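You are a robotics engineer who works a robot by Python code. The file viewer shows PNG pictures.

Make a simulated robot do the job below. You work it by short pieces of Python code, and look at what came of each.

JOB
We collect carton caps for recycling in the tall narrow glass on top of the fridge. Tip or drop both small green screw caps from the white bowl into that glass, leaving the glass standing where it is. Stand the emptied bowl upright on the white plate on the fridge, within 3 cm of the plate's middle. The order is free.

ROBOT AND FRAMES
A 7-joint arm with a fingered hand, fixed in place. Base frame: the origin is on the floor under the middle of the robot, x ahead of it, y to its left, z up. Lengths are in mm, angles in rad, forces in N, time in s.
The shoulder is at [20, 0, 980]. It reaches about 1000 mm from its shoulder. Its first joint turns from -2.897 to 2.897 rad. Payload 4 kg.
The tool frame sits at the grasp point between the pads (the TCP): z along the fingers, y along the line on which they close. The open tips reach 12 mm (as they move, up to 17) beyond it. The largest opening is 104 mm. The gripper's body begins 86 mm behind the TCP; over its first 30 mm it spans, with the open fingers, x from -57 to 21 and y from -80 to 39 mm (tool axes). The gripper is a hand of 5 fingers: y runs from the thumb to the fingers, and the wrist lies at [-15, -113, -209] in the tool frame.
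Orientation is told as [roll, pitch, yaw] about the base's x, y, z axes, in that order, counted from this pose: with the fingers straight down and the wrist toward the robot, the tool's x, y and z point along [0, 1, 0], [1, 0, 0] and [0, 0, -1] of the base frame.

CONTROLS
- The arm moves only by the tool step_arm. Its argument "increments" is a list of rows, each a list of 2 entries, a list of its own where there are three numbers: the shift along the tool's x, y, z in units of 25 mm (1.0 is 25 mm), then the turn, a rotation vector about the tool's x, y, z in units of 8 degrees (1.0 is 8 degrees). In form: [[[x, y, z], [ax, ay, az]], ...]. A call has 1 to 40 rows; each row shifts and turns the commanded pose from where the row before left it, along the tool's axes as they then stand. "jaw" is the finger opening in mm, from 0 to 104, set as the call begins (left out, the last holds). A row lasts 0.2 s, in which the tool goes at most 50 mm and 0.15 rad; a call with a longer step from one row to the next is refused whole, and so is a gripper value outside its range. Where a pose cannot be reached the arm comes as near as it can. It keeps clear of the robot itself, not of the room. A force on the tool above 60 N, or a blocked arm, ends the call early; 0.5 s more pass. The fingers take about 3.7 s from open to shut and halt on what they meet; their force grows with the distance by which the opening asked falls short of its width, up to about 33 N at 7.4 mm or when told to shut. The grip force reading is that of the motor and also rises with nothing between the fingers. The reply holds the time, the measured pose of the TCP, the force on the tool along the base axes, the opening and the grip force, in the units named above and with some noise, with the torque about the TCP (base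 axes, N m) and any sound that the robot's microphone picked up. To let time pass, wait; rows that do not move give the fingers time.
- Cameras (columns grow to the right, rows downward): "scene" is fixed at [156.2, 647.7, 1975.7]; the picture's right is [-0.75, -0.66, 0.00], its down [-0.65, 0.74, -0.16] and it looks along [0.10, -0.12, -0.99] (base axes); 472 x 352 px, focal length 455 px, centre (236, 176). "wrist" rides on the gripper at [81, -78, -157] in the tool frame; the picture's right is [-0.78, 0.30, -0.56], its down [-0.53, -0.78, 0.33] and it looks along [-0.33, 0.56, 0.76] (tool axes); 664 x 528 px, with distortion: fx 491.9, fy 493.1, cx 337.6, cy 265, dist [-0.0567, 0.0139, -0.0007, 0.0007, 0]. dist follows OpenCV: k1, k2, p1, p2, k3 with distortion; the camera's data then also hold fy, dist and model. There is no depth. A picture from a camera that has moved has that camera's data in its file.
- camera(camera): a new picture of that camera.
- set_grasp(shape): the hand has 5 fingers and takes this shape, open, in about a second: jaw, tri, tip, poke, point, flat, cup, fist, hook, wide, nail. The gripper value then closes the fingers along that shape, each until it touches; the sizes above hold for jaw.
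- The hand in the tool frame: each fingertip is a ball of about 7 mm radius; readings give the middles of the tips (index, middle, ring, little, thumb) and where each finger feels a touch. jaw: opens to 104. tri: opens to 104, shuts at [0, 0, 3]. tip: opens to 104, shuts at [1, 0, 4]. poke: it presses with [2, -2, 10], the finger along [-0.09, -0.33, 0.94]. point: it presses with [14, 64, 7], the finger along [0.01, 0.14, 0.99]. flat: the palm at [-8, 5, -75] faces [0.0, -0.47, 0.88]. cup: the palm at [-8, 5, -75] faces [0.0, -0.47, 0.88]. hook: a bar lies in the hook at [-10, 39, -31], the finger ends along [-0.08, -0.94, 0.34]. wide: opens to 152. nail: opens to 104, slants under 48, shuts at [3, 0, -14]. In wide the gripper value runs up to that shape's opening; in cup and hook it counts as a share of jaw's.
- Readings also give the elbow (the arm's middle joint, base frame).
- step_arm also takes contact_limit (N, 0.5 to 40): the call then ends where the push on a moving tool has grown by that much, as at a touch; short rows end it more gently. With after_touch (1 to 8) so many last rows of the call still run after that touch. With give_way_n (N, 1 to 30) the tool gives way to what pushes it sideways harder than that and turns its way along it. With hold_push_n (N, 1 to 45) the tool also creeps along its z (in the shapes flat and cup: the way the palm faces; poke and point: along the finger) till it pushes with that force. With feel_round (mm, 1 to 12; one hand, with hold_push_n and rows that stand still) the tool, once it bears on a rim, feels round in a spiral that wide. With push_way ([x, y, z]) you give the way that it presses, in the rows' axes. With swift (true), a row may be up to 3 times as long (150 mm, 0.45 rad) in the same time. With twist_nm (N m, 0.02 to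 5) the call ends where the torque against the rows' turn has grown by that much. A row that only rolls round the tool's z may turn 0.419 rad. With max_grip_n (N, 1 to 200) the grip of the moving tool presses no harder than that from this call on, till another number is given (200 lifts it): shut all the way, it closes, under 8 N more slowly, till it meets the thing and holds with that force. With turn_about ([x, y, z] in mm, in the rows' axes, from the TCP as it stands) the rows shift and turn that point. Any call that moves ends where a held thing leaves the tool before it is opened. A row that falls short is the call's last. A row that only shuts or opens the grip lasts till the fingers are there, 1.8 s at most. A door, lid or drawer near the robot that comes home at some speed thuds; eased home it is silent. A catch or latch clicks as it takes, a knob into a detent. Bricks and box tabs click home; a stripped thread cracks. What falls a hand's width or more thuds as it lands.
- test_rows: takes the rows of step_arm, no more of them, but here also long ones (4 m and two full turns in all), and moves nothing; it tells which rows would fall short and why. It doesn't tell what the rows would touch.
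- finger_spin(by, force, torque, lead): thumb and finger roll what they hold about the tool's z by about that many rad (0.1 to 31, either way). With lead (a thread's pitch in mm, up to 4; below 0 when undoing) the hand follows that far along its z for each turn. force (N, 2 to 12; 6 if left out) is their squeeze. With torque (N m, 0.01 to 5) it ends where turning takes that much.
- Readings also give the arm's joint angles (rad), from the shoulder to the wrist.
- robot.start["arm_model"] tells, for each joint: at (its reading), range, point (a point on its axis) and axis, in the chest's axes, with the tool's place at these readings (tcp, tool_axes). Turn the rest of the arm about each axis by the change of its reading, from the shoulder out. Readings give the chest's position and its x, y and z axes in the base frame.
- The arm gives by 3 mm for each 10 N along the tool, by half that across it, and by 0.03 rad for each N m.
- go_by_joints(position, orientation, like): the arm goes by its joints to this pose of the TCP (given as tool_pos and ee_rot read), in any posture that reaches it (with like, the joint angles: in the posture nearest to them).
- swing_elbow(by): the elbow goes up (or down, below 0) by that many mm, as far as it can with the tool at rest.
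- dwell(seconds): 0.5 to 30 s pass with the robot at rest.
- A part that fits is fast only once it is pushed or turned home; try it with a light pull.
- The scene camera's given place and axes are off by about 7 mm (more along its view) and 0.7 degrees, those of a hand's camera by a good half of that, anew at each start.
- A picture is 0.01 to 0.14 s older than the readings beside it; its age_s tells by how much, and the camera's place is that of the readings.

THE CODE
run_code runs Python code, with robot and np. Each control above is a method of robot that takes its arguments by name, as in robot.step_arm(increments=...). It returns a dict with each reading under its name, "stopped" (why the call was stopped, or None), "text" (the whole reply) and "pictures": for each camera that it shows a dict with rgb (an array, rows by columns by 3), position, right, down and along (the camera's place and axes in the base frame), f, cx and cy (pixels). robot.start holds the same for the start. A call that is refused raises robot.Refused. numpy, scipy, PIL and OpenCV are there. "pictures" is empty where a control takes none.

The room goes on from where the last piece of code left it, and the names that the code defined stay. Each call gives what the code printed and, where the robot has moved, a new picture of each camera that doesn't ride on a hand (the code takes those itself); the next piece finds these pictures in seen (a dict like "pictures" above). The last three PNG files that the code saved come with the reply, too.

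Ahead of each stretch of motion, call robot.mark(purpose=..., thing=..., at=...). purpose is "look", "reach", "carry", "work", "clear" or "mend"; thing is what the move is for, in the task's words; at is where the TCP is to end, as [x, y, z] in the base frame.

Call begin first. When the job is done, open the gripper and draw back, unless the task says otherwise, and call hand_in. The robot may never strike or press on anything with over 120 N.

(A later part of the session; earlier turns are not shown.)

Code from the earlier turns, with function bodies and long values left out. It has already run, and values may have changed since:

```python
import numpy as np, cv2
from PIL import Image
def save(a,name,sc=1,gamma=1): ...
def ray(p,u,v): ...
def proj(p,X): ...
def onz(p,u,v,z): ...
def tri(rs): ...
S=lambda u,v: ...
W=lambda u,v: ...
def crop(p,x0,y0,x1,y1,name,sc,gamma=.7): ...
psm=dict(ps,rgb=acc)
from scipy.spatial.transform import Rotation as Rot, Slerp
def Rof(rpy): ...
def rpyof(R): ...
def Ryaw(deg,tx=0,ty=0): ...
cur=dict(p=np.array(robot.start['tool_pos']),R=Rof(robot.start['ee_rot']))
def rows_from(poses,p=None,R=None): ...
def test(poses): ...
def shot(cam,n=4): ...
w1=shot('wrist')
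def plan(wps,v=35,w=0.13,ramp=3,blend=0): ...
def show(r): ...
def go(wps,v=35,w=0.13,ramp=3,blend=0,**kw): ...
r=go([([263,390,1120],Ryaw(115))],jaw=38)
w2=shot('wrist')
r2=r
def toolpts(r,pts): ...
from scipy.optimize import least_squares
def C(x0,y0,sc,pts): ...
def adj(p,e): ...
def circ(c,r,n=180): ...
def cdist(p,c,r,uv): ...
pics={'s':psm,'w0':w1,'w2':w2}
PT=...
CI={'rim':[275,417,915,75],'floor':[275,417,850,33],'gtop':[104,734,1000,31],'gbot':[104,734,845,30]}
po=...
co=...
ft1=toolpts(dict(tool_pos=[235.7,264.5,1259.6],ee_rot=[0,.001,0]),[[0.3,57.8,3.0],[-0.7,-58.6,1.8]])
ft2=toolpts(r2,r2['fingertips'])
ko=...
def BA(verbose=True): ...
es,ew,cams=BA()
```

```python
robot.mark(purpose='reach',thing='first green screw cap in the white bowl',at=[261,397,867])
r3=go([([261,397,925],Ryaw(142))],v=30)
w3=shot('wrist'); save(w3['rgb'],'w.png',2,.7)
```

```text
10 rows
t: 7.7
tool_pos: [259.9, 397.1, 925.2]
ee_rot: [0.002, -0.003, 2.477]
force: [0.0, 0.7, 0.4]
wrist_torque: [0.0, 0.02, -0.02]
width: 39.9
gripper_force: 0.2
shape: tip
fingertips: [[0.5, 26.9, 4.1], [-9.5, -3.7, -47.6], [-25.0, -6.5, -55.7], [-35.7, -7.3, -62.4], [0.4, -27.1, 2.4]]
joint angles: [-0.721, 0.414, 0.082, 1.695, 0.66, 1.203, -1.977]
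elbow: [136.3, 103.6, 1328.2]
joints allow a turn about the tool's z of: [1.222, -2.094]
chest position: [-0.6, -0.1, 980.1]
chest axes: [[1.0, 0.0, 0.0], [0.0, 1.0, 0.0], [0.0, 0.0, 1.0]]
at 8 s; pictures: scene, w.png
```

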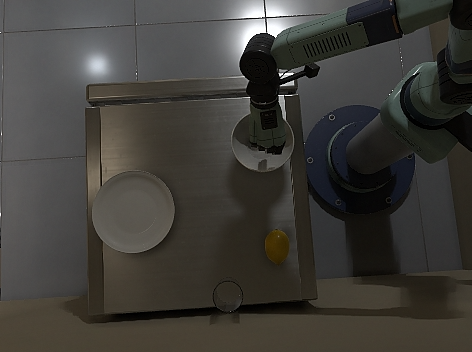

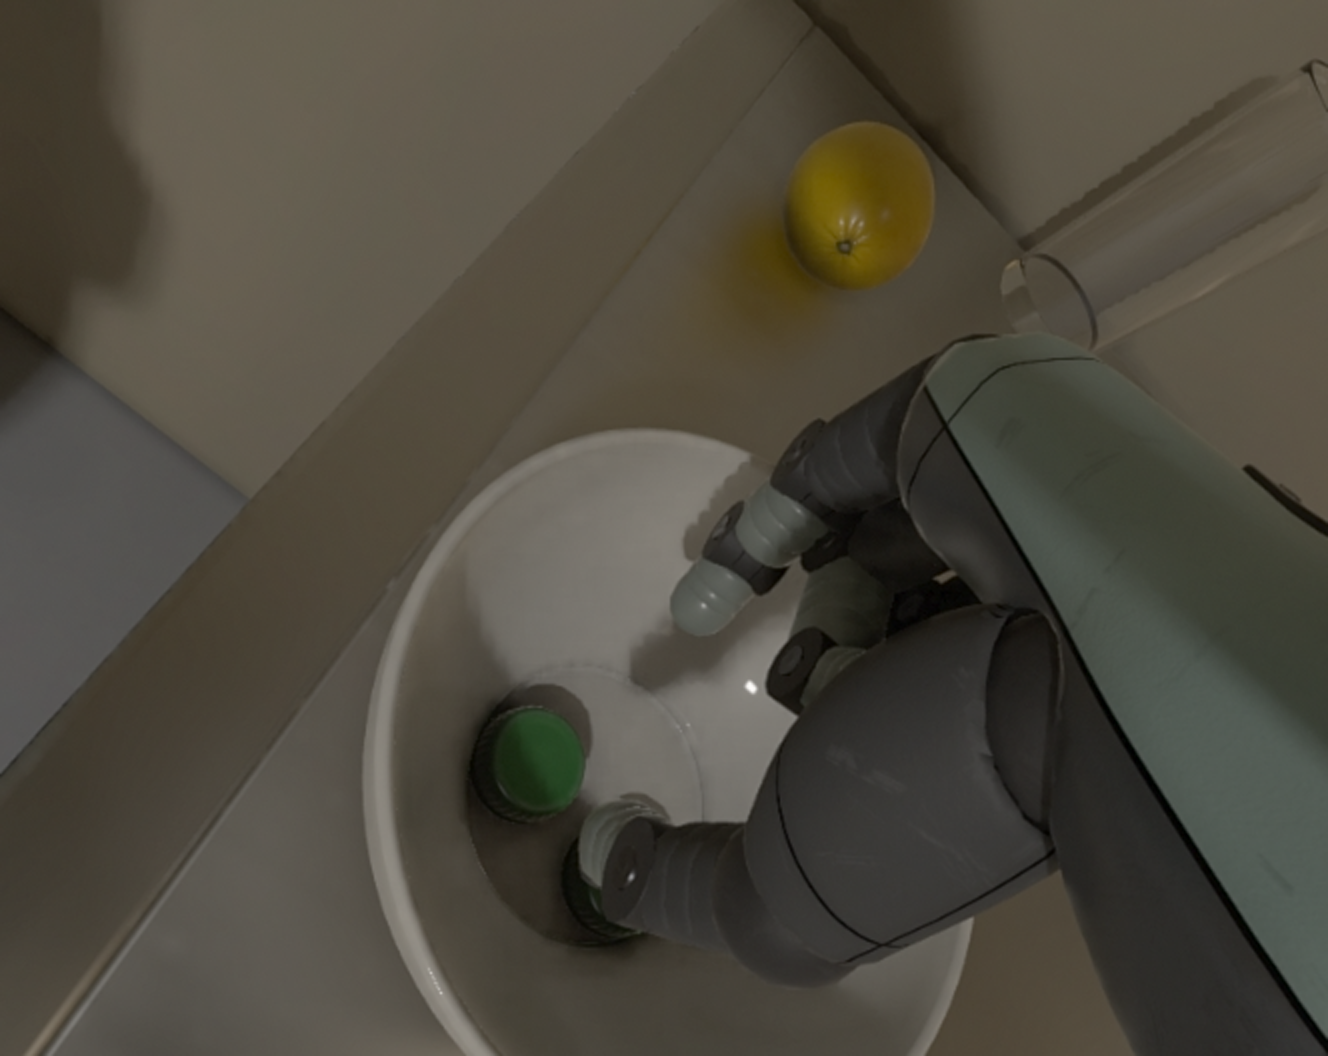

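```python
w3=shot('wrist',8)
def overlay(p,box,sc,name,circles=(),pts=(),gamma=.6):
    x0,y0,x1,y1=box; a=(255*(p['rgb'][y0:y1,x0:x1]/255.)**gamma).astype(np.uint8); a=cv2.resize(a,None,fx=sc,fy=sc,interpolation=cv2.INTER_CUBIC)
    for c in circles:
        for q in (proj(p,circ(c[:3],c[3],48))-[x0,y0]+.5)*sc-.5: cv2.circle(a,(int(q[0]),int(q[1])),2,(255,0,0),-1)
    for X in pts:
        q=((proj(p,X)-[x0,y0]+.5)*sc-.5)[0]; cv2.circle(a,(int(q[0]),int(q[1])),3,(255,255,0),-1)
    Image.fromarray(a).save(name)
overlay(adj(w3,ew),(225,330,315,425),11,'a.png',gamma=.45)
overlay(adj(w3,ew),(170,200,500,528),4,'b.png',[CI['rim'],CI['floor']],[PT['cap2'],*toolpts(r3,r3['fingertips'])])
overlay(adj(w3,ew),(380,0,664,190),5,'c.png',[CI['gtop'],CI['gbot']],[PT['stem'],PT['backRi']])
```

```text
at 8 s; pictures: a.png, b.png, c.png
```

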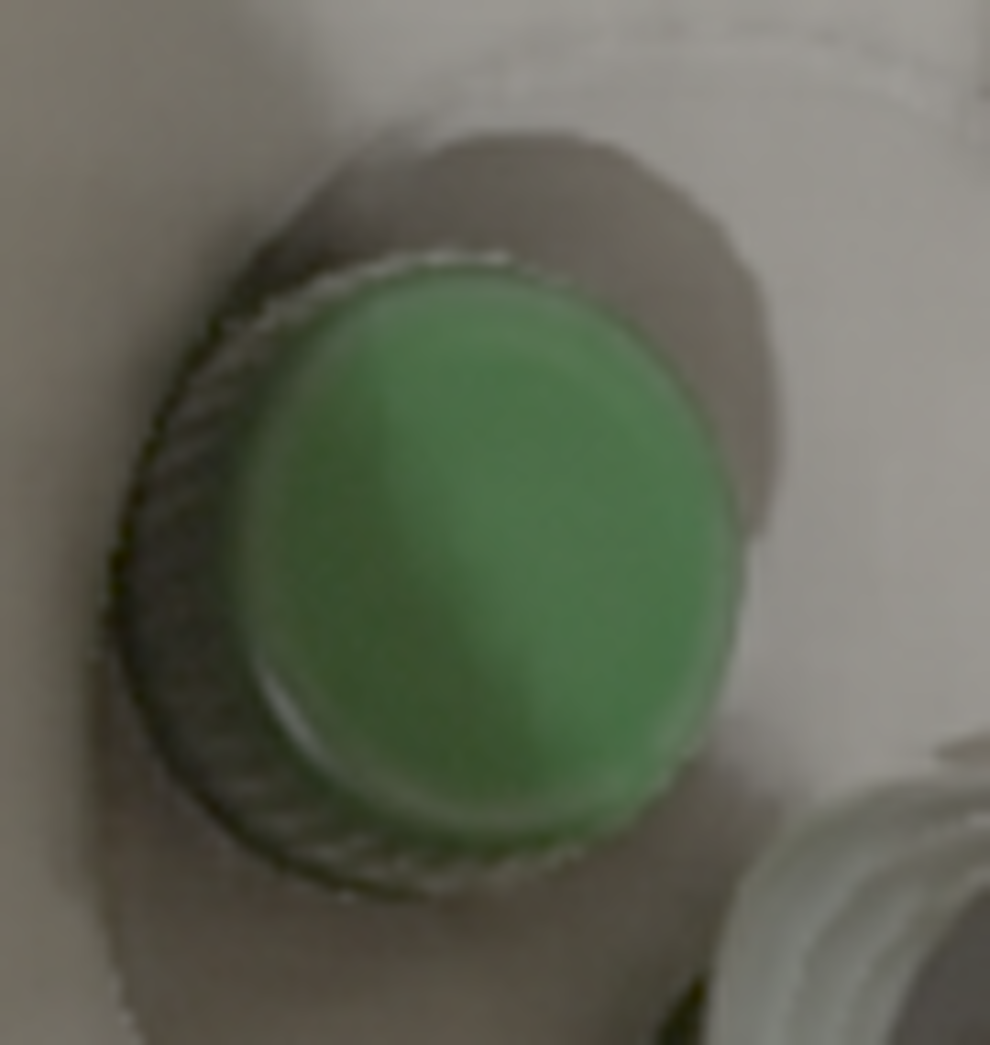

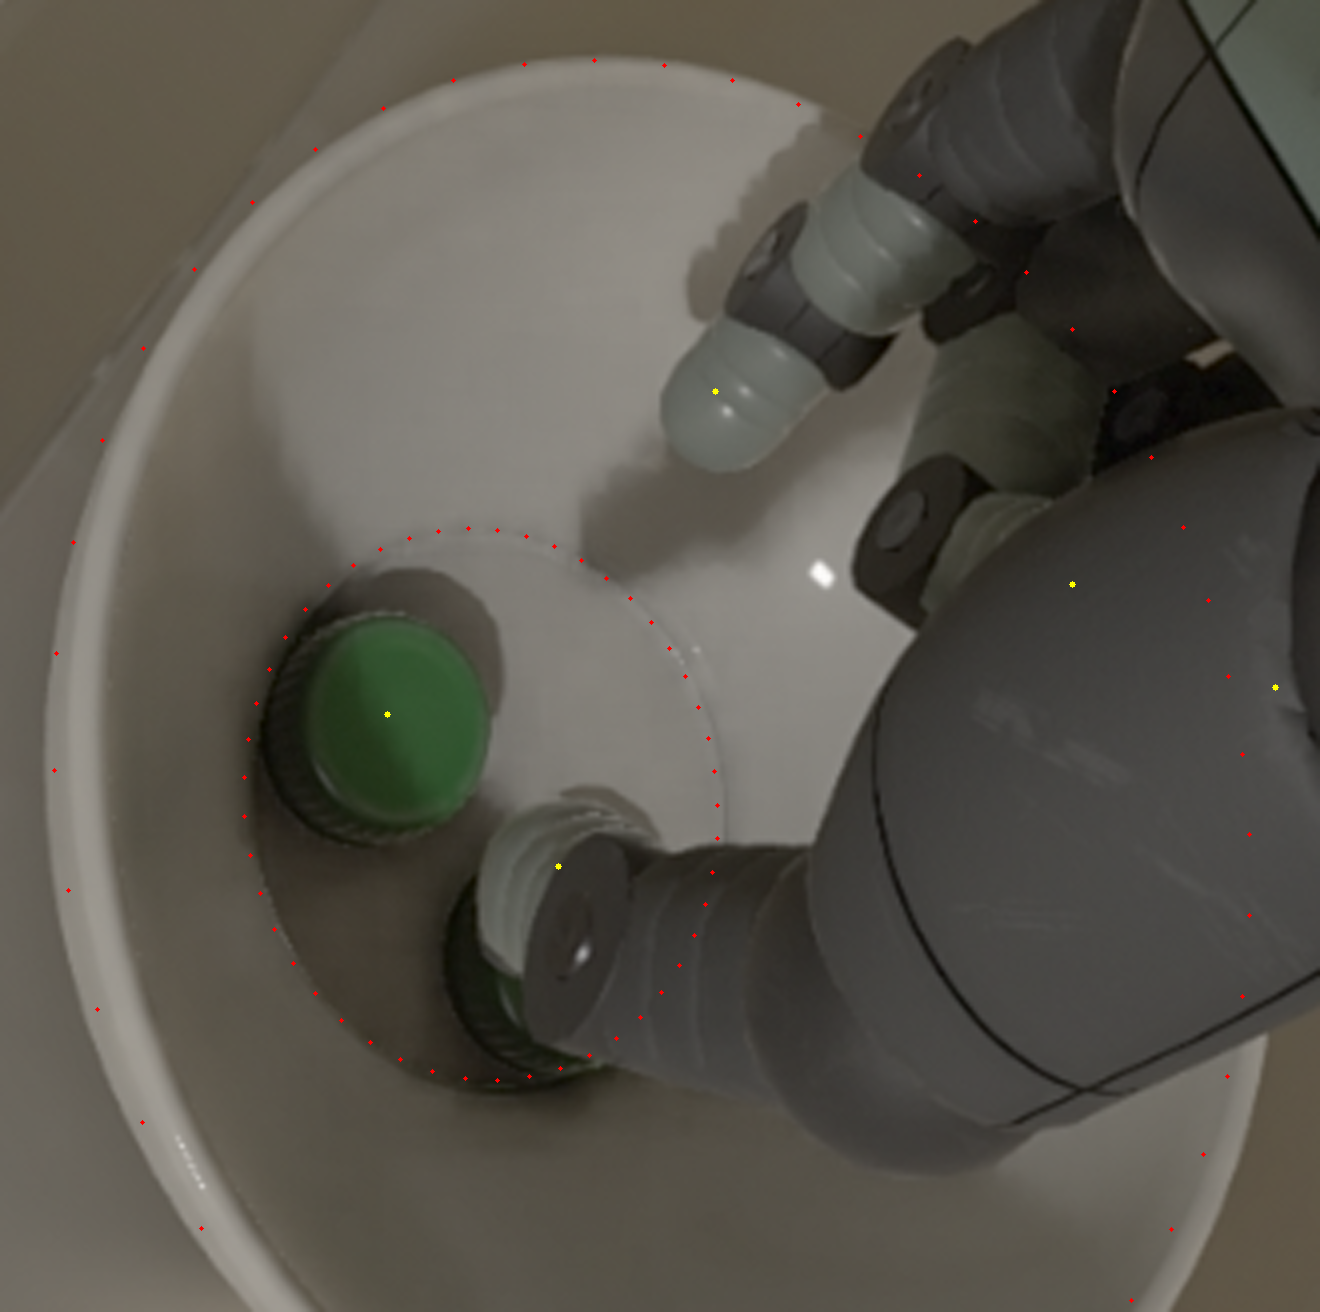

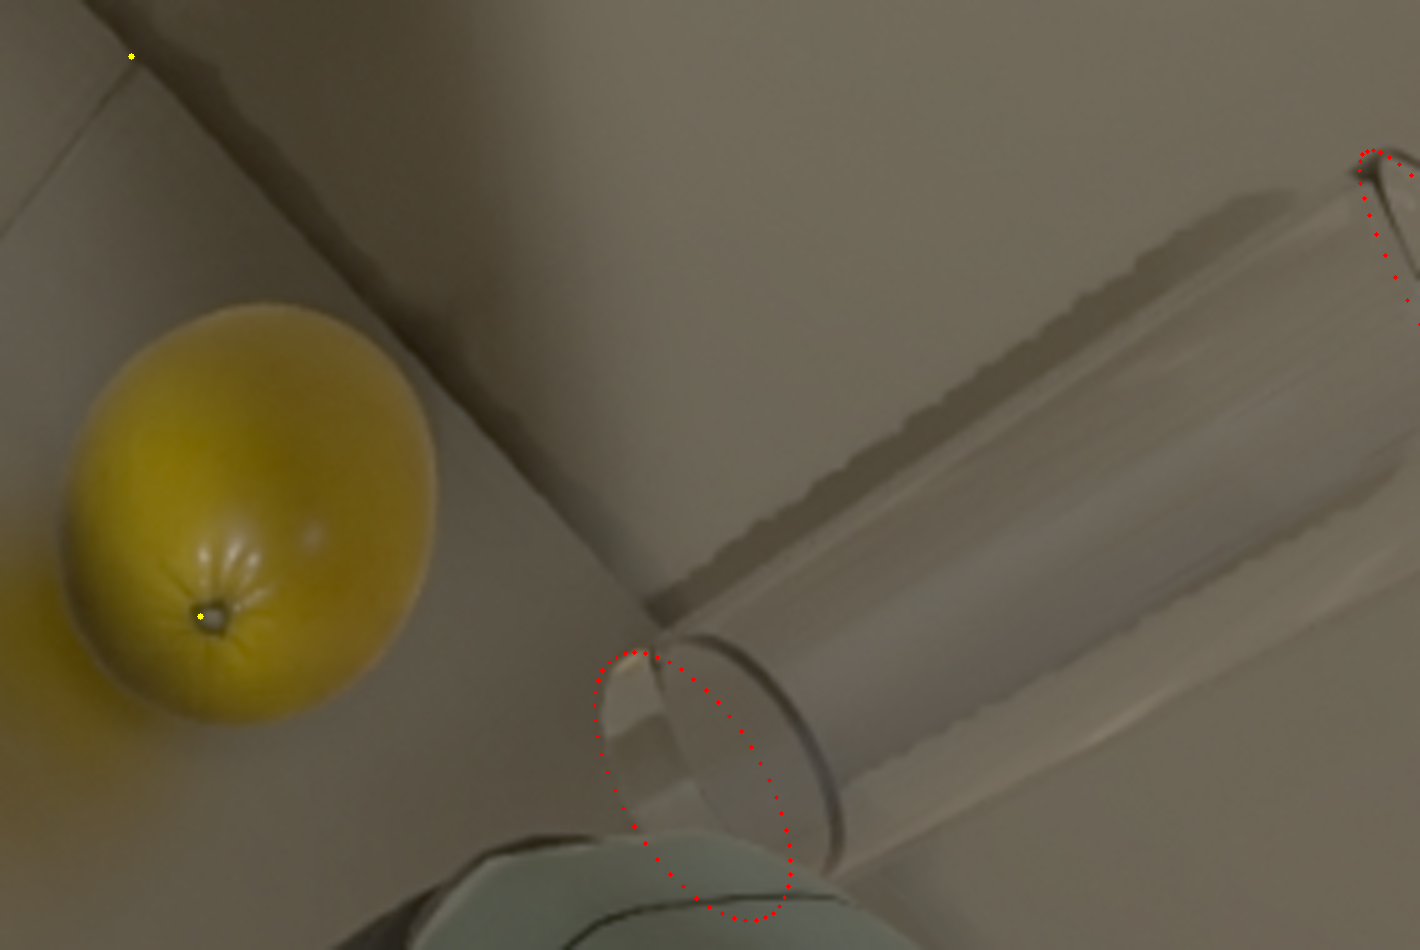

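```python
pics['w3']=w3
po+=[('cap2','w3',C(225,330,11,[485,550])),('stem','w3',C(380,0,5,[212,618])),('backRi','w3',C(380,0,5,[138,62]))]
co+=[('rim','w3',C(170,200,4,[(600,55),(800,98),(450,80),(315,152),(195,275),(100,450),(45,760),(70,980),(150,1170),(250,1308),(1266,1045),(1240,1190),(1185,1305)])),
 ('floor','w3',C(170,200,4,[(470,533),(640,605),(690,665),(722,800),(250,800),(280,940),(370,1048),(495,1090)])),
 ('gtop','w3',C(380,0,5,[(1388,150),(1370,170),(1395,230),(1417,275),(1416,162)])),('gbot','w3',C(380,0,5,[(600,710),(612,775),(638,825),(615,662)]))]
ko+=[(toolpts(r3,r3['fingertips'])[0],'w3',C(170,200,4,[728,402]),2)]
CI['c2t']=[261,397,868,13];CI['c2b']=[261,397,856,14.5]
co+=[('c2t','w3',C(225,330,11,[(460,268),(300,350),(230,550),(290,750),(490,842),(680,750),(745,560),(670,360)])),('c2t','w2',C(130,360,10,[(320,360),(163,520),(310,680),(478,520)])),
 ('c2b','w3',C(225,330,11,[(205,340),(140,460),(112,590),(150,740),(250,850),(400,897)])),('c2b','w2',C(130,360,10,[(125,540),(160,640),(270,700),(150,440)]))]
es,ew,cams=BA()
for z in (852,856,860):
    pts=np.array([onz(cams['w3'],*uv,z) for uv in co[-2][2]]); print(z,np.linalg.norm(pts[:,:2]-CI['c2t'][:2],axis=1))
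```

```text
cost 52.1862169362605 208 scene [-4.322 -4.387  7.466 -0.205  0.514 -0.103] wrist [ 0.132 -0.084  2.546  0.07  -0.103 -0.286]
cap1 [292.288 414.022 866.105] [0.81  1.095 3.189]
cap2 [260.504 395.889 869.031] [0.552 0.918 2.26 ]
body [289.442 244.832 846.259] [1.458 1.43  3.518]
inner [316.517 271.406 846.604] [1.435 1.391 3.509]
backR [-72.014 604.755 846.196] [2.786 2.739 3.343]
backRi [-47.173 630.325 844.876] [2.711 2.834 3.241]
stem [110.8   547.55  882.673] [1.59  2.104 2.712]
rim [272.299 412.723 918.053  74.585] [0.565 0.926 1.841 0.415]
floor [272.492 412.491 861.023  33.78 ] [0.581 0.961 2.27  0.244]
gtop [101.445 729.612 995.476  31.013] [1.999 2.622 2.289 0.328]
gbot [101.31  729.614 846.403  30.459] [2.021 2.635 2.919 0.787]
c2t [260.575 395.894 869.655  12.16 ] [0.545 1.148 2.627 0.17 ]
c2b [260.499 396.736 858.928  13.545] [0.569 1.311 2.999 0.418]
852 [13.147 10.723  9.899  9.926 11.004 13.121]
856 [13.263 11.746 11.54  11.615 12.052 13.072]
860 [13.653 12.95  13.217 13.326 13.271 13.311]
at 8 s; pictures: none, as the robot has not moved
```

```python
r4=go([([261.5,396.3,883],Ryaw(143))],v=16,ramp=1,jaw=32)
w4=shot('wrist')
overlay(adj(w4,ew),(220,250,420,480),5,'a.png',[CI['c2t']],[*toolpts(r4,r4['fingertips'])],gamma=.5)
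```

```text
4 rows
t: 9.0
tool_pos: [261.3, 395.1, 882.5]
ee_rot: [0.0, -0.003, 2.491]
force: [-0.8, 0.3, 0.5]
wrist_torque: [0.0, 0.0, 0.05]
width: 33.7
gripper_force: 0.2
shape: tip
fingertips: [[0.0, 23.1, 3.7], [-9.2, -3.6, -47.4], [-25.0, -6.5, -55.7], [-35.7, -7.3, -62.4], [-0.6, -24.1, 3.2]]
joint angles: [-0.707, 0.478, 0.096, 1.73, 0.67, 1.131, -2.053]
elbow: [152.7, 112.0, 1318.0]
joints allow a turn about the tool's z of: [1.396, -2.269]
chest position: [-0.6, -0.1, 980.1]
chest axes: [[1.0, 0.0, 0.0], [0.0, 1.0, 0.0], [0.0, 0.0, 1.0]]
at 9 s; pictures: scene, a.png
```

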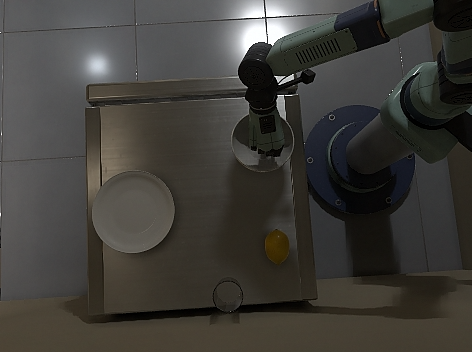

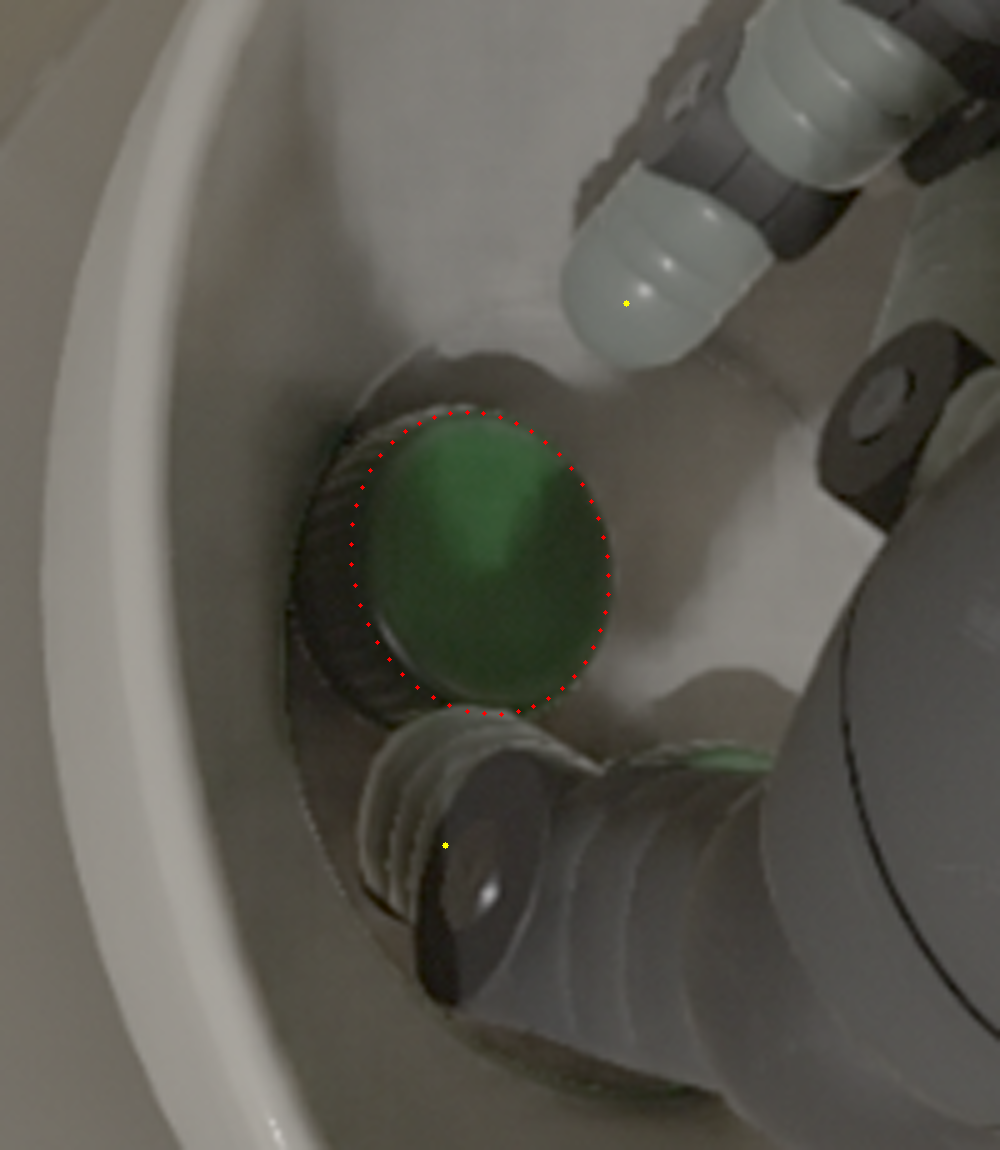

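```python
r5=go([([260.8,397.2,877],Ryaw(143)),([260.8,397.2,866],Ryaw(143))],v=2.5,ramp=0,contact_limit=2.5)
w5=shot('wrist')
overlay(adj(w5,ew),(220,250,420,480),5,'a.png',[CI['c2t'],CI['rim']],[*toolpts(r5,r5['fingertips'])],gamma=.5)
```

```text
7 rows
t: 11.0
tool_pos: [260.5, 397.8, 871.3]
ee_rot: [0.0, 0.0, 2.492]
force: [0.8, 1.0, 0.4]
wrist_torque: [0.0, -0.01, 0.01]
width: 30.4
gripper_force: 0.0
shape: tip
fingertips: [[-0.3, 23.6, 4.8], [-9.2, -3.6, -47.4], [-25.0, -6.5, -55.7], [-35.7, -7.3, -62.4], [0.5, -22.3, 3.0]]
touch: [[3.1, 26.5, 11.6], -, -, -, [3.1, -27.1, 10.7]]
joint angles: [-0.705, 0.497, 0.105, 1.735, 0.674, 1.107, -2.063]
elbow: [158.7, 117.3, 1313.1]
joints allow a turn about the tool's z of: [1.396, -2.269]
chest position: [-0.6, -0.1, 980.1]
chest axes: [[1.0, 0.0, 0.0], [0.0, 1.0, 0.0], [0.0, 0.0, 1.0]]
stopped in row 7: the force on the tool changed by as much as was asked; the commanded pose now lies on the row's line, as far along as the tool got
at 11 s; pictures: scene, a.png
```

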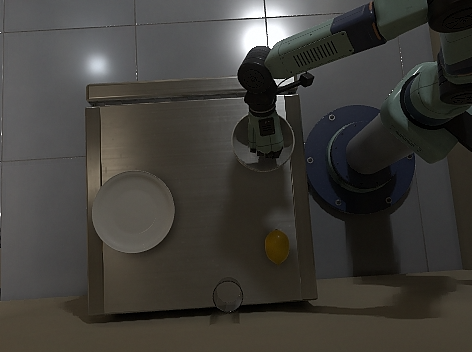

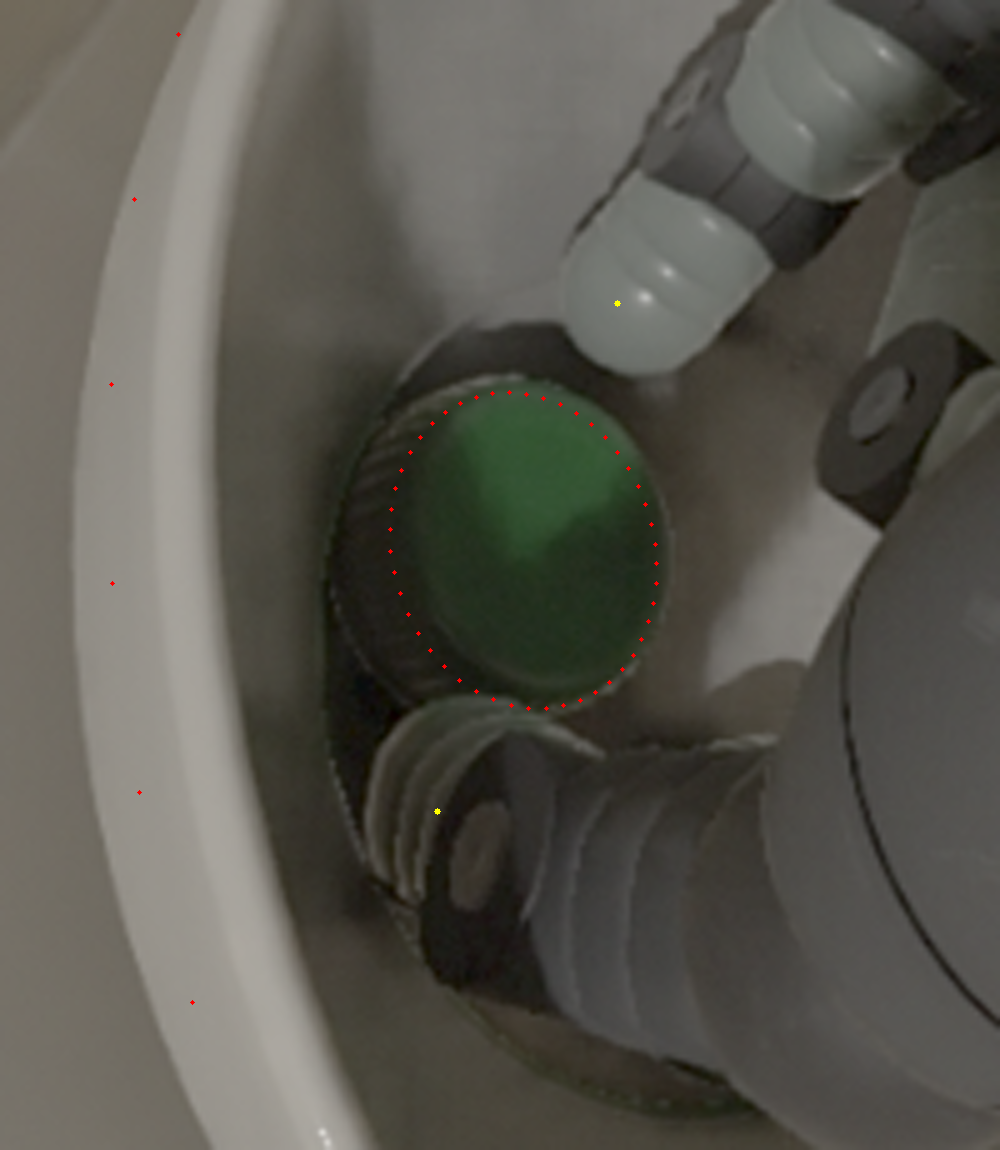

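```python
Z=[[0,0,0],[0,0,0]]
r6=robot.step_arm(increments=[[[0,0,.7/25],[0,0,0]],Z,Z,Z],jaw=0,max_grip_n=6); show(r6)
cur['p']=np.array(r6['tool_pos'])
w6=shot('wrist')
overlay(adj(w6,ew),(220,250,420,480),5,'a.png',[CI['c2t']],[*toolpts(r6,r6['fingertips'])],gamma=.5)
```

```text
t: 12.7
tool_pos: [260.4, 398.3, 871.5]
ee_rot: [0.001, -0.003, 2.491]
force: [-0.6, 0.0, 0.6]
mean force: [0.54, 0.29, 0.58]
wrist_torque: [0.05, 0.02, -0.01]
width: 22.2
gripper_force: 5.7
shape: tip
fingertips: [[0.3, 17.5, 4.0], [-7.6, -3.0, -57.1], [-25.6, -7.4, -63.7], [-35.8, -6.4, -69.0], [0.3, -20.1, 2.6]]
touch: [[1.3, 13.2, 5.0], -, -, -, [1.1, -14.3, 3.8]]
joint angles: [-0.705, 0.499, 0.105, 1.737, 0.674, 1.105, -2.065]
elbow: [159.0, 116.0, 1312.1]
joints allow a turn about the tool's z of: [1.396, -2.269]
chest position: [-0.6, -0.1, 980.1]
chest axes: [[1.0, 0.0, 0.0], [0.0, 1.0, 0.0], [0.0, 0.0, 1.0]]
at 13 s; pictures: scene, a.png
```

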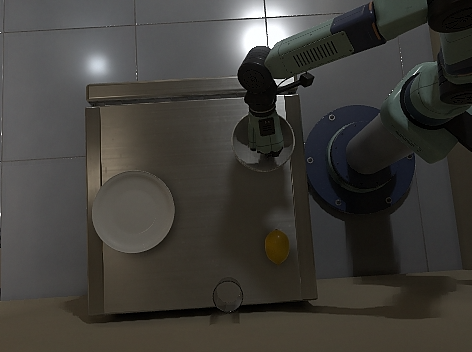

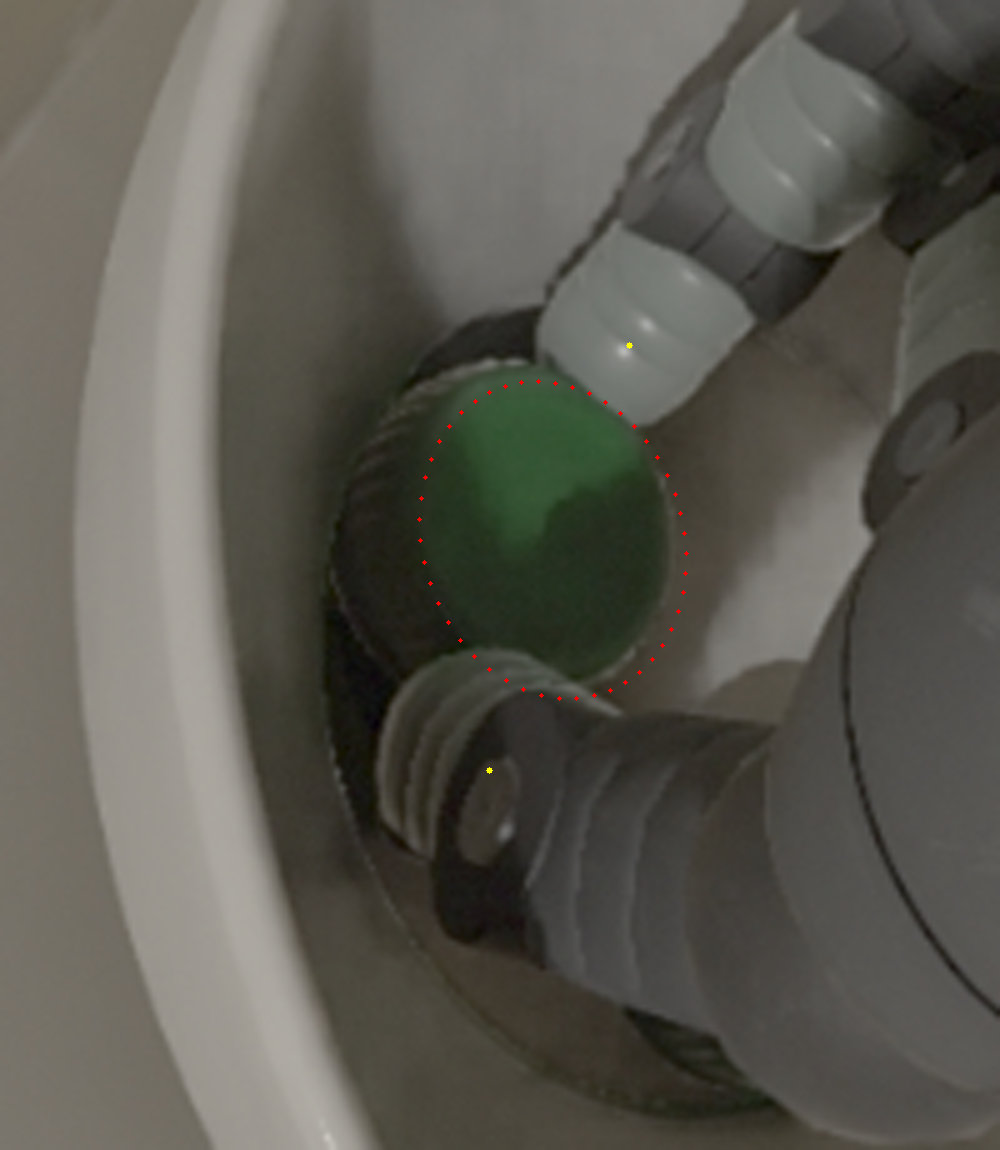

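```python
robot.mark(purpose='carry',thing='first green screw cap, to the glass',at=[101,730,1016])
Rg=Ryaw(122,-10)
test([([260,400,935],Ryaw(143)),([125,690,1040],Rg),([101,730,1016],Rg)])
r7=go([([260.5,398,900],Ryaw(143)),([259,402,940],Ryaw(142))],v=14,ramp=2)
w7=shot('wrist'); save(w7['rgb'],'w.png',1.5,.6)
```

```text
every row is in reach
fingertips at the last pose, as now bent (base frame): [[89.0, 743.0, 1015.0], [113.0, 721.0, 1071.0], [130.0, 726.0, 1077.0], [140.0, 731.0, 1082.0], [110.0, 711.0, 1009.0]]
7 rows
t: 14.6
tool_pos: [258.0, 400.1, 939.5]
ee_rot: [-0.003, 0.0, 2.483]
force: [0.0, -0.4, 0.2]
wrist_torque: [0.03, 0.03, -0.04]
width: 20.7
gripper_force: 5.8
shape: tip
fingertips: [[0.3, 17.5, 4.0], [-8.1, -1.9, -58.7], [-24.4, -4.1, -66.3], [-36.6, -5.9, -71.3], [0.9, -19.1, 2.9]]
touch: [[1.0, 12.8, 5.0], -, -, -, [2.3, -14.2, 3.0]]
joint angles: [-0.705, 0.398, 0.115, 1.674, 0.642, 1.223, -1.946]
elbow: [131.0, 94.1, 1331.0]
joints allow a turn about the tool's z of: [1.222, -2.094]
chest position: [-0.6, -0.1, 980.1]
chest axes: [[1.0, 0.0, 0.0], [0.0, 1.0, 0.0], [0.0, 0.0, 1.0]]
at 15 s; pictures: scene, w.png
```

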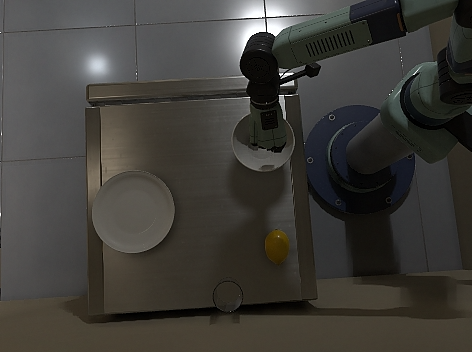

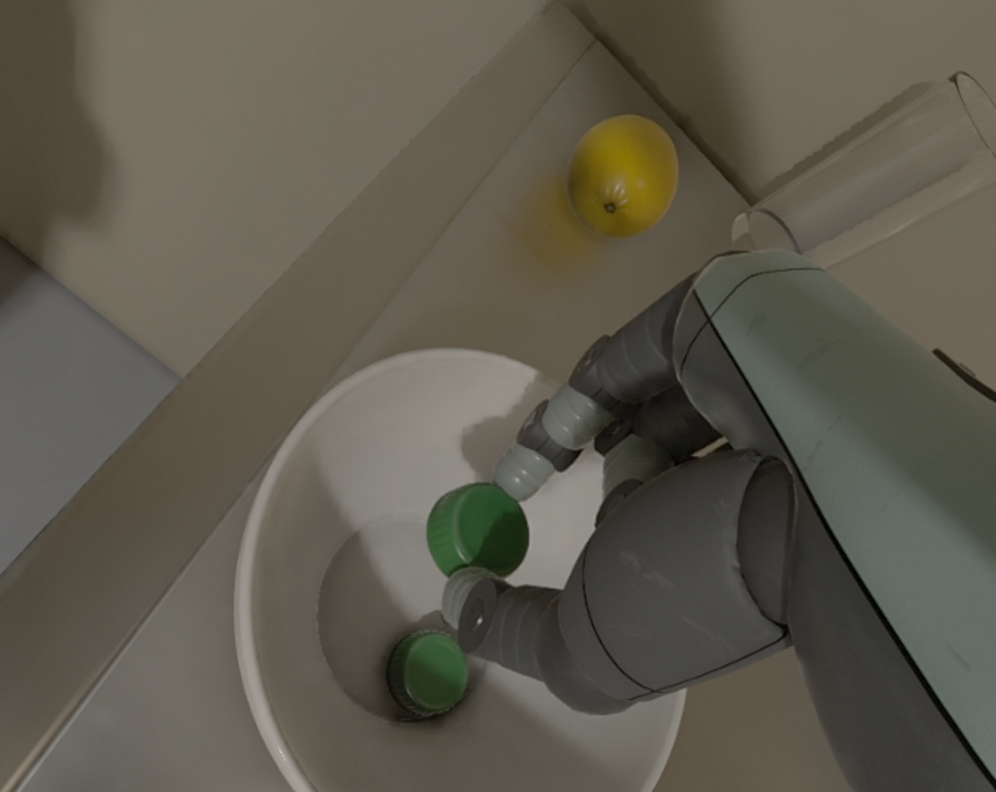

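```python
r8=go([([225,470,1020],Ryaw(136,-3)),([160,620,1050],Ryaw(126,-8)),([113,715,1032],Rg)],v=35,ramp=3,blend=2)
w8=shot('wrist',8)
overlay(adj(w8,ew),(150,150,450,480),4,'a.png',[CI['gtop'],CI['gbot']],[],gamma=.6)
```

```text
14 rows
t: 17.9
tool_pos: [110.2, 713.7, 1031.0]
ee_rot: [-0.003, -0.175, 2.134]
force: [-0.5, -0.8, -0.6]
wrist_torque: [0.0, 0.0, 0.01]
width: 20.7
gripper_force: 6.0
shape: tip
fingertips: [[0.3, 17.5, 4.0], [-8.1, -1.9, -58.7], [-24.4, -4.1, -66.3], [-36.6, -5.9, -71.3], [0.9, -19.1, 2.9]]
touch: [[0.9, 12.6, 5.9], -, -, -, [2.0, -13.9, 3.2]]
joint angles: [-1.213, 0.709, 0.119, 1.002, 0.642, 0.942, -1.108]
elbow: [105.8, 232.4, 1266.9]
joints allow a turn about the tool's z of: [2.443, -0.873]
chest position: [-0.6, -0.1, 980.1]
chest axes: [[1.0, 0.0, 0.0], [0.0, 1.0, 0.0], [0.0, 0.0, 1.0]]
at 18 s; pictures: scene, a.png
```

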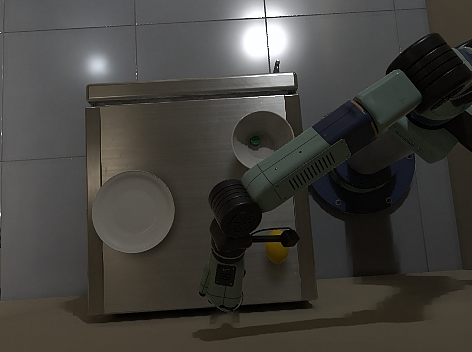

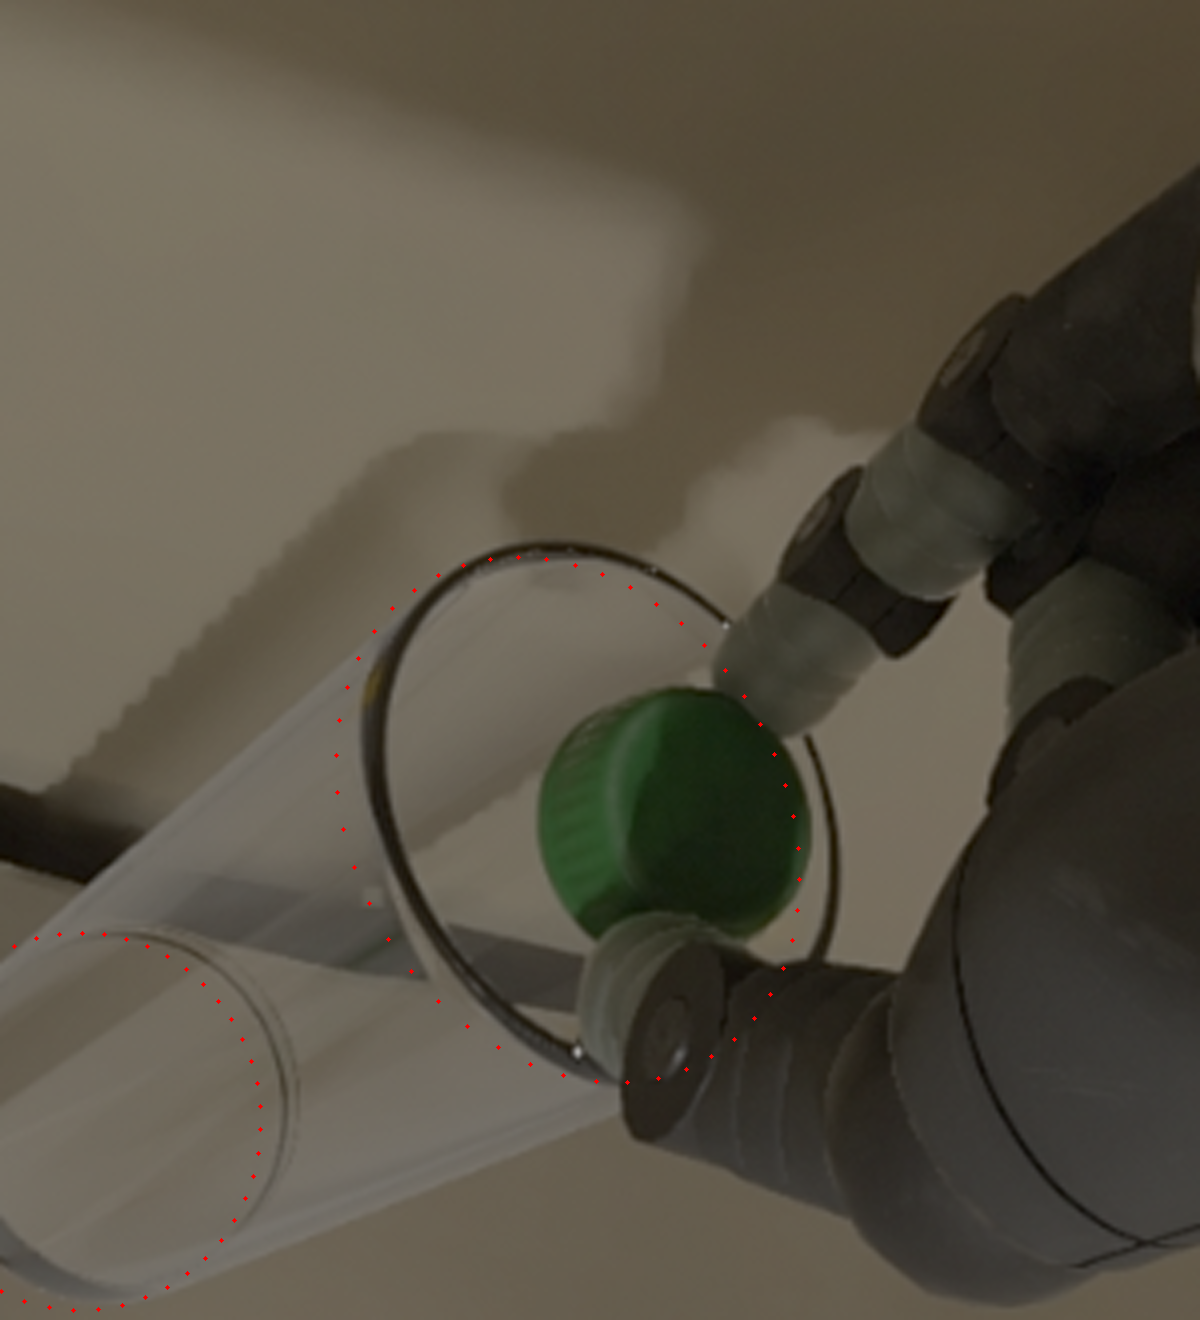

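```python
pics['w8']=w8
co+=[('gtop','w8',C(150,150,4,[(555,549),(655,571),(726,625),(810,742),(835,865),(820,955),(578,1055),(480,995),(410,890),(373,750),(400,645),(465,573)]))]
es,ew,cams=BA()
uv=co[-1][2]
so=least_squares(lambda c:cdist(adj(w8,ew),c,CI['gtop'][3],uv),CI['gtop'][:3]); print(so.x,so.fun)
```

```text
cost 58.03255154291428 226 scene [-8.331 -3.345  2.921 -0.153  0.653  0.186] wrist [-0.36  -0.125  1.159 -0.039  0.081 -0.018]
cap1 [292.808 414.128 865.95 ] [0.786 0.95  3.038]
cap2 [260.778 396.082 868.86 ] [0.551 0.821 2.104]
body [288.958 244.62  846.621] [1.413 1.416 3.29 ]
inner [316.236 271.077 846.962] [1.403 1.351 3.281]
backR [-71.942 607.927 846.611] [1.938 2.267 3.105]
backRi [-46.889 633.389 845.365] [1.869 2.345 2.999]
stem [111.238 549.395 882.868] [1.175 1.834 2.555]
rim [272.752 412.986 917.838  74.991] [0.538 0.766 1.734 0.319]
floor [272.912 412.77  860.739  33.962] [0.558 0.797 2.057 0.202]
gtop [102.969 732.614 996.509  31.391] [0.964 1.768 2.158 0.257]
gbot [102.816 732.612 846.761  30.738] [1.012 1.79  2.634 0.791]
c2t [260.834 396.159 869.332  12.222] [0.544 1.065 2.483 0.164]
c2b [260.762 397.014 858.503  13.587] [0.565 1.243 2.844 0.436]
[103.311 732.766 997.601] [ 0.339 -0.64   0.055 -0.578  0.082  0.368  0.428 -0.678  0.292 -0.725  0.345  0.421]
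at 18 s; pictures: none, as the robot has not moved
```

```python
cur['p']=np.array(r8['tool_pos'])
r9=go([([104.5,732,1018],Rg)],v=12,ramp=1)
w9=shot('wrist')
overlay(adj(w9,ew),(150,150,450,480),3,'a.png',[CI['gtop']],[],gamma=.6)
```

```text
3 rows
t: 18.9
tool_pos: [105.2, 731.0, 1018.3]
ee_rot: [-0.005, -0.175, 2.134]
force: [0.5, -0.5, 0.3]
wrist_torque: [0.01, 0.01, 0.0]
width: 20.7
gripper_force: 6.1
shape: tip
fingertips: [[0.3, 17.5, 4.0], [-8.1, -1.9, -58.7], [-24.4, -4.1, -66.3], [-36.6, -5.9, -71.3], [0.9, -19.1, 2.9]]
touch: [[1.4, 13.2, 4.3], -, -, -, [1.8, -14.0, 2.2]]
joint angles: [-1.234, 0.763, 0.117, 0.942, 0.63, 0.935, -1.091]
elbow: [108.4, 248.4, 1253.1]
joints allow a turn about the tool's z of: [2.269, -0.698]
chest position: [-0.6, -0.1, 980.1]
chest axes: [[1.0, 0.0, 0.0], [0.0, 1.0, 0.0], [0.0, 0.0, 1.0]]
at 19 s; pictures: scene, a.png
```

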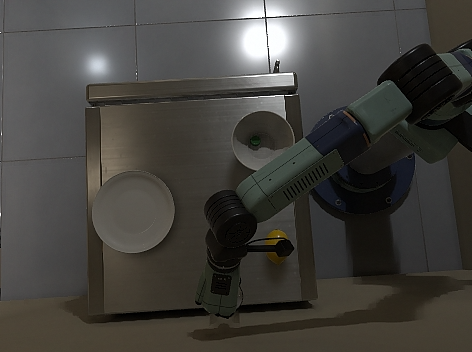

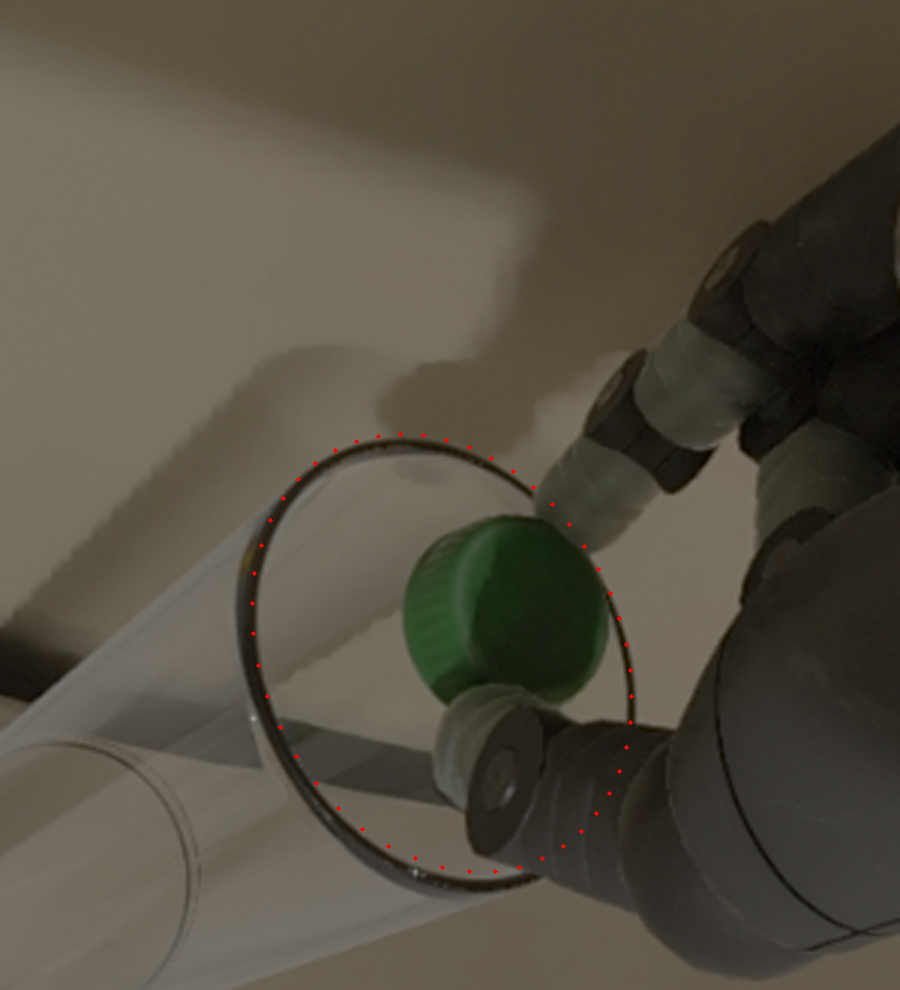

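```python
robot.mark(purpose='clear',thing='first green screw cap, dropped into the glass',at=[104,732,1018])
r10=robot.step_arm(increments=[Z,Z],jaw=34); show(r10)
w10=shot('wrist'); save(w10['rgb'],'w.png',1.5,.6)
overlay(adj(w7,ew),(200,330,340,500),6,'a.png',[CI['floor'],[*PT['cap1'][:2],869.3,12.2]],[],gamma=.6)
```

```text
t: 20.3
tool_pos: [105.2, 731.1, 1018.2]
ee_rot: [-0.005, -0.175, 2.134]
force: [-0.2, 0.5, -1.0]
mean force: [0.07, -0.1, -0.2]
wrist_torque: [0.02, 0.01, 0.0]
width: 32.7
gripper_force: 0.1
shape: tip
fingertips: [[-0.7, 24.8, 4.5], [-8.9, -3.7, -48.6], [-25.2, -7.1, -55.6], [-37.4, -7.8, -63.2], [-0.6, -24.8, 3.0]]
joint angles: [-1.234, 0.763, 0.117, 0.944, 0.63, 0.934, -1.093]
elbow: [108.4, 248.4, 1253.1]
joints allow a turn about the tool's z of: [2.269, -0.698]
chest position: [-0.6, -0.1, 980.1]
chest axes: [[1.0, 0.0, 0.0], [0.0, 1.0, 0.0], [0.0, 0.0, 1.0]]
heard: thud
at 20 s; pictures: scene, w.png, a.png
```

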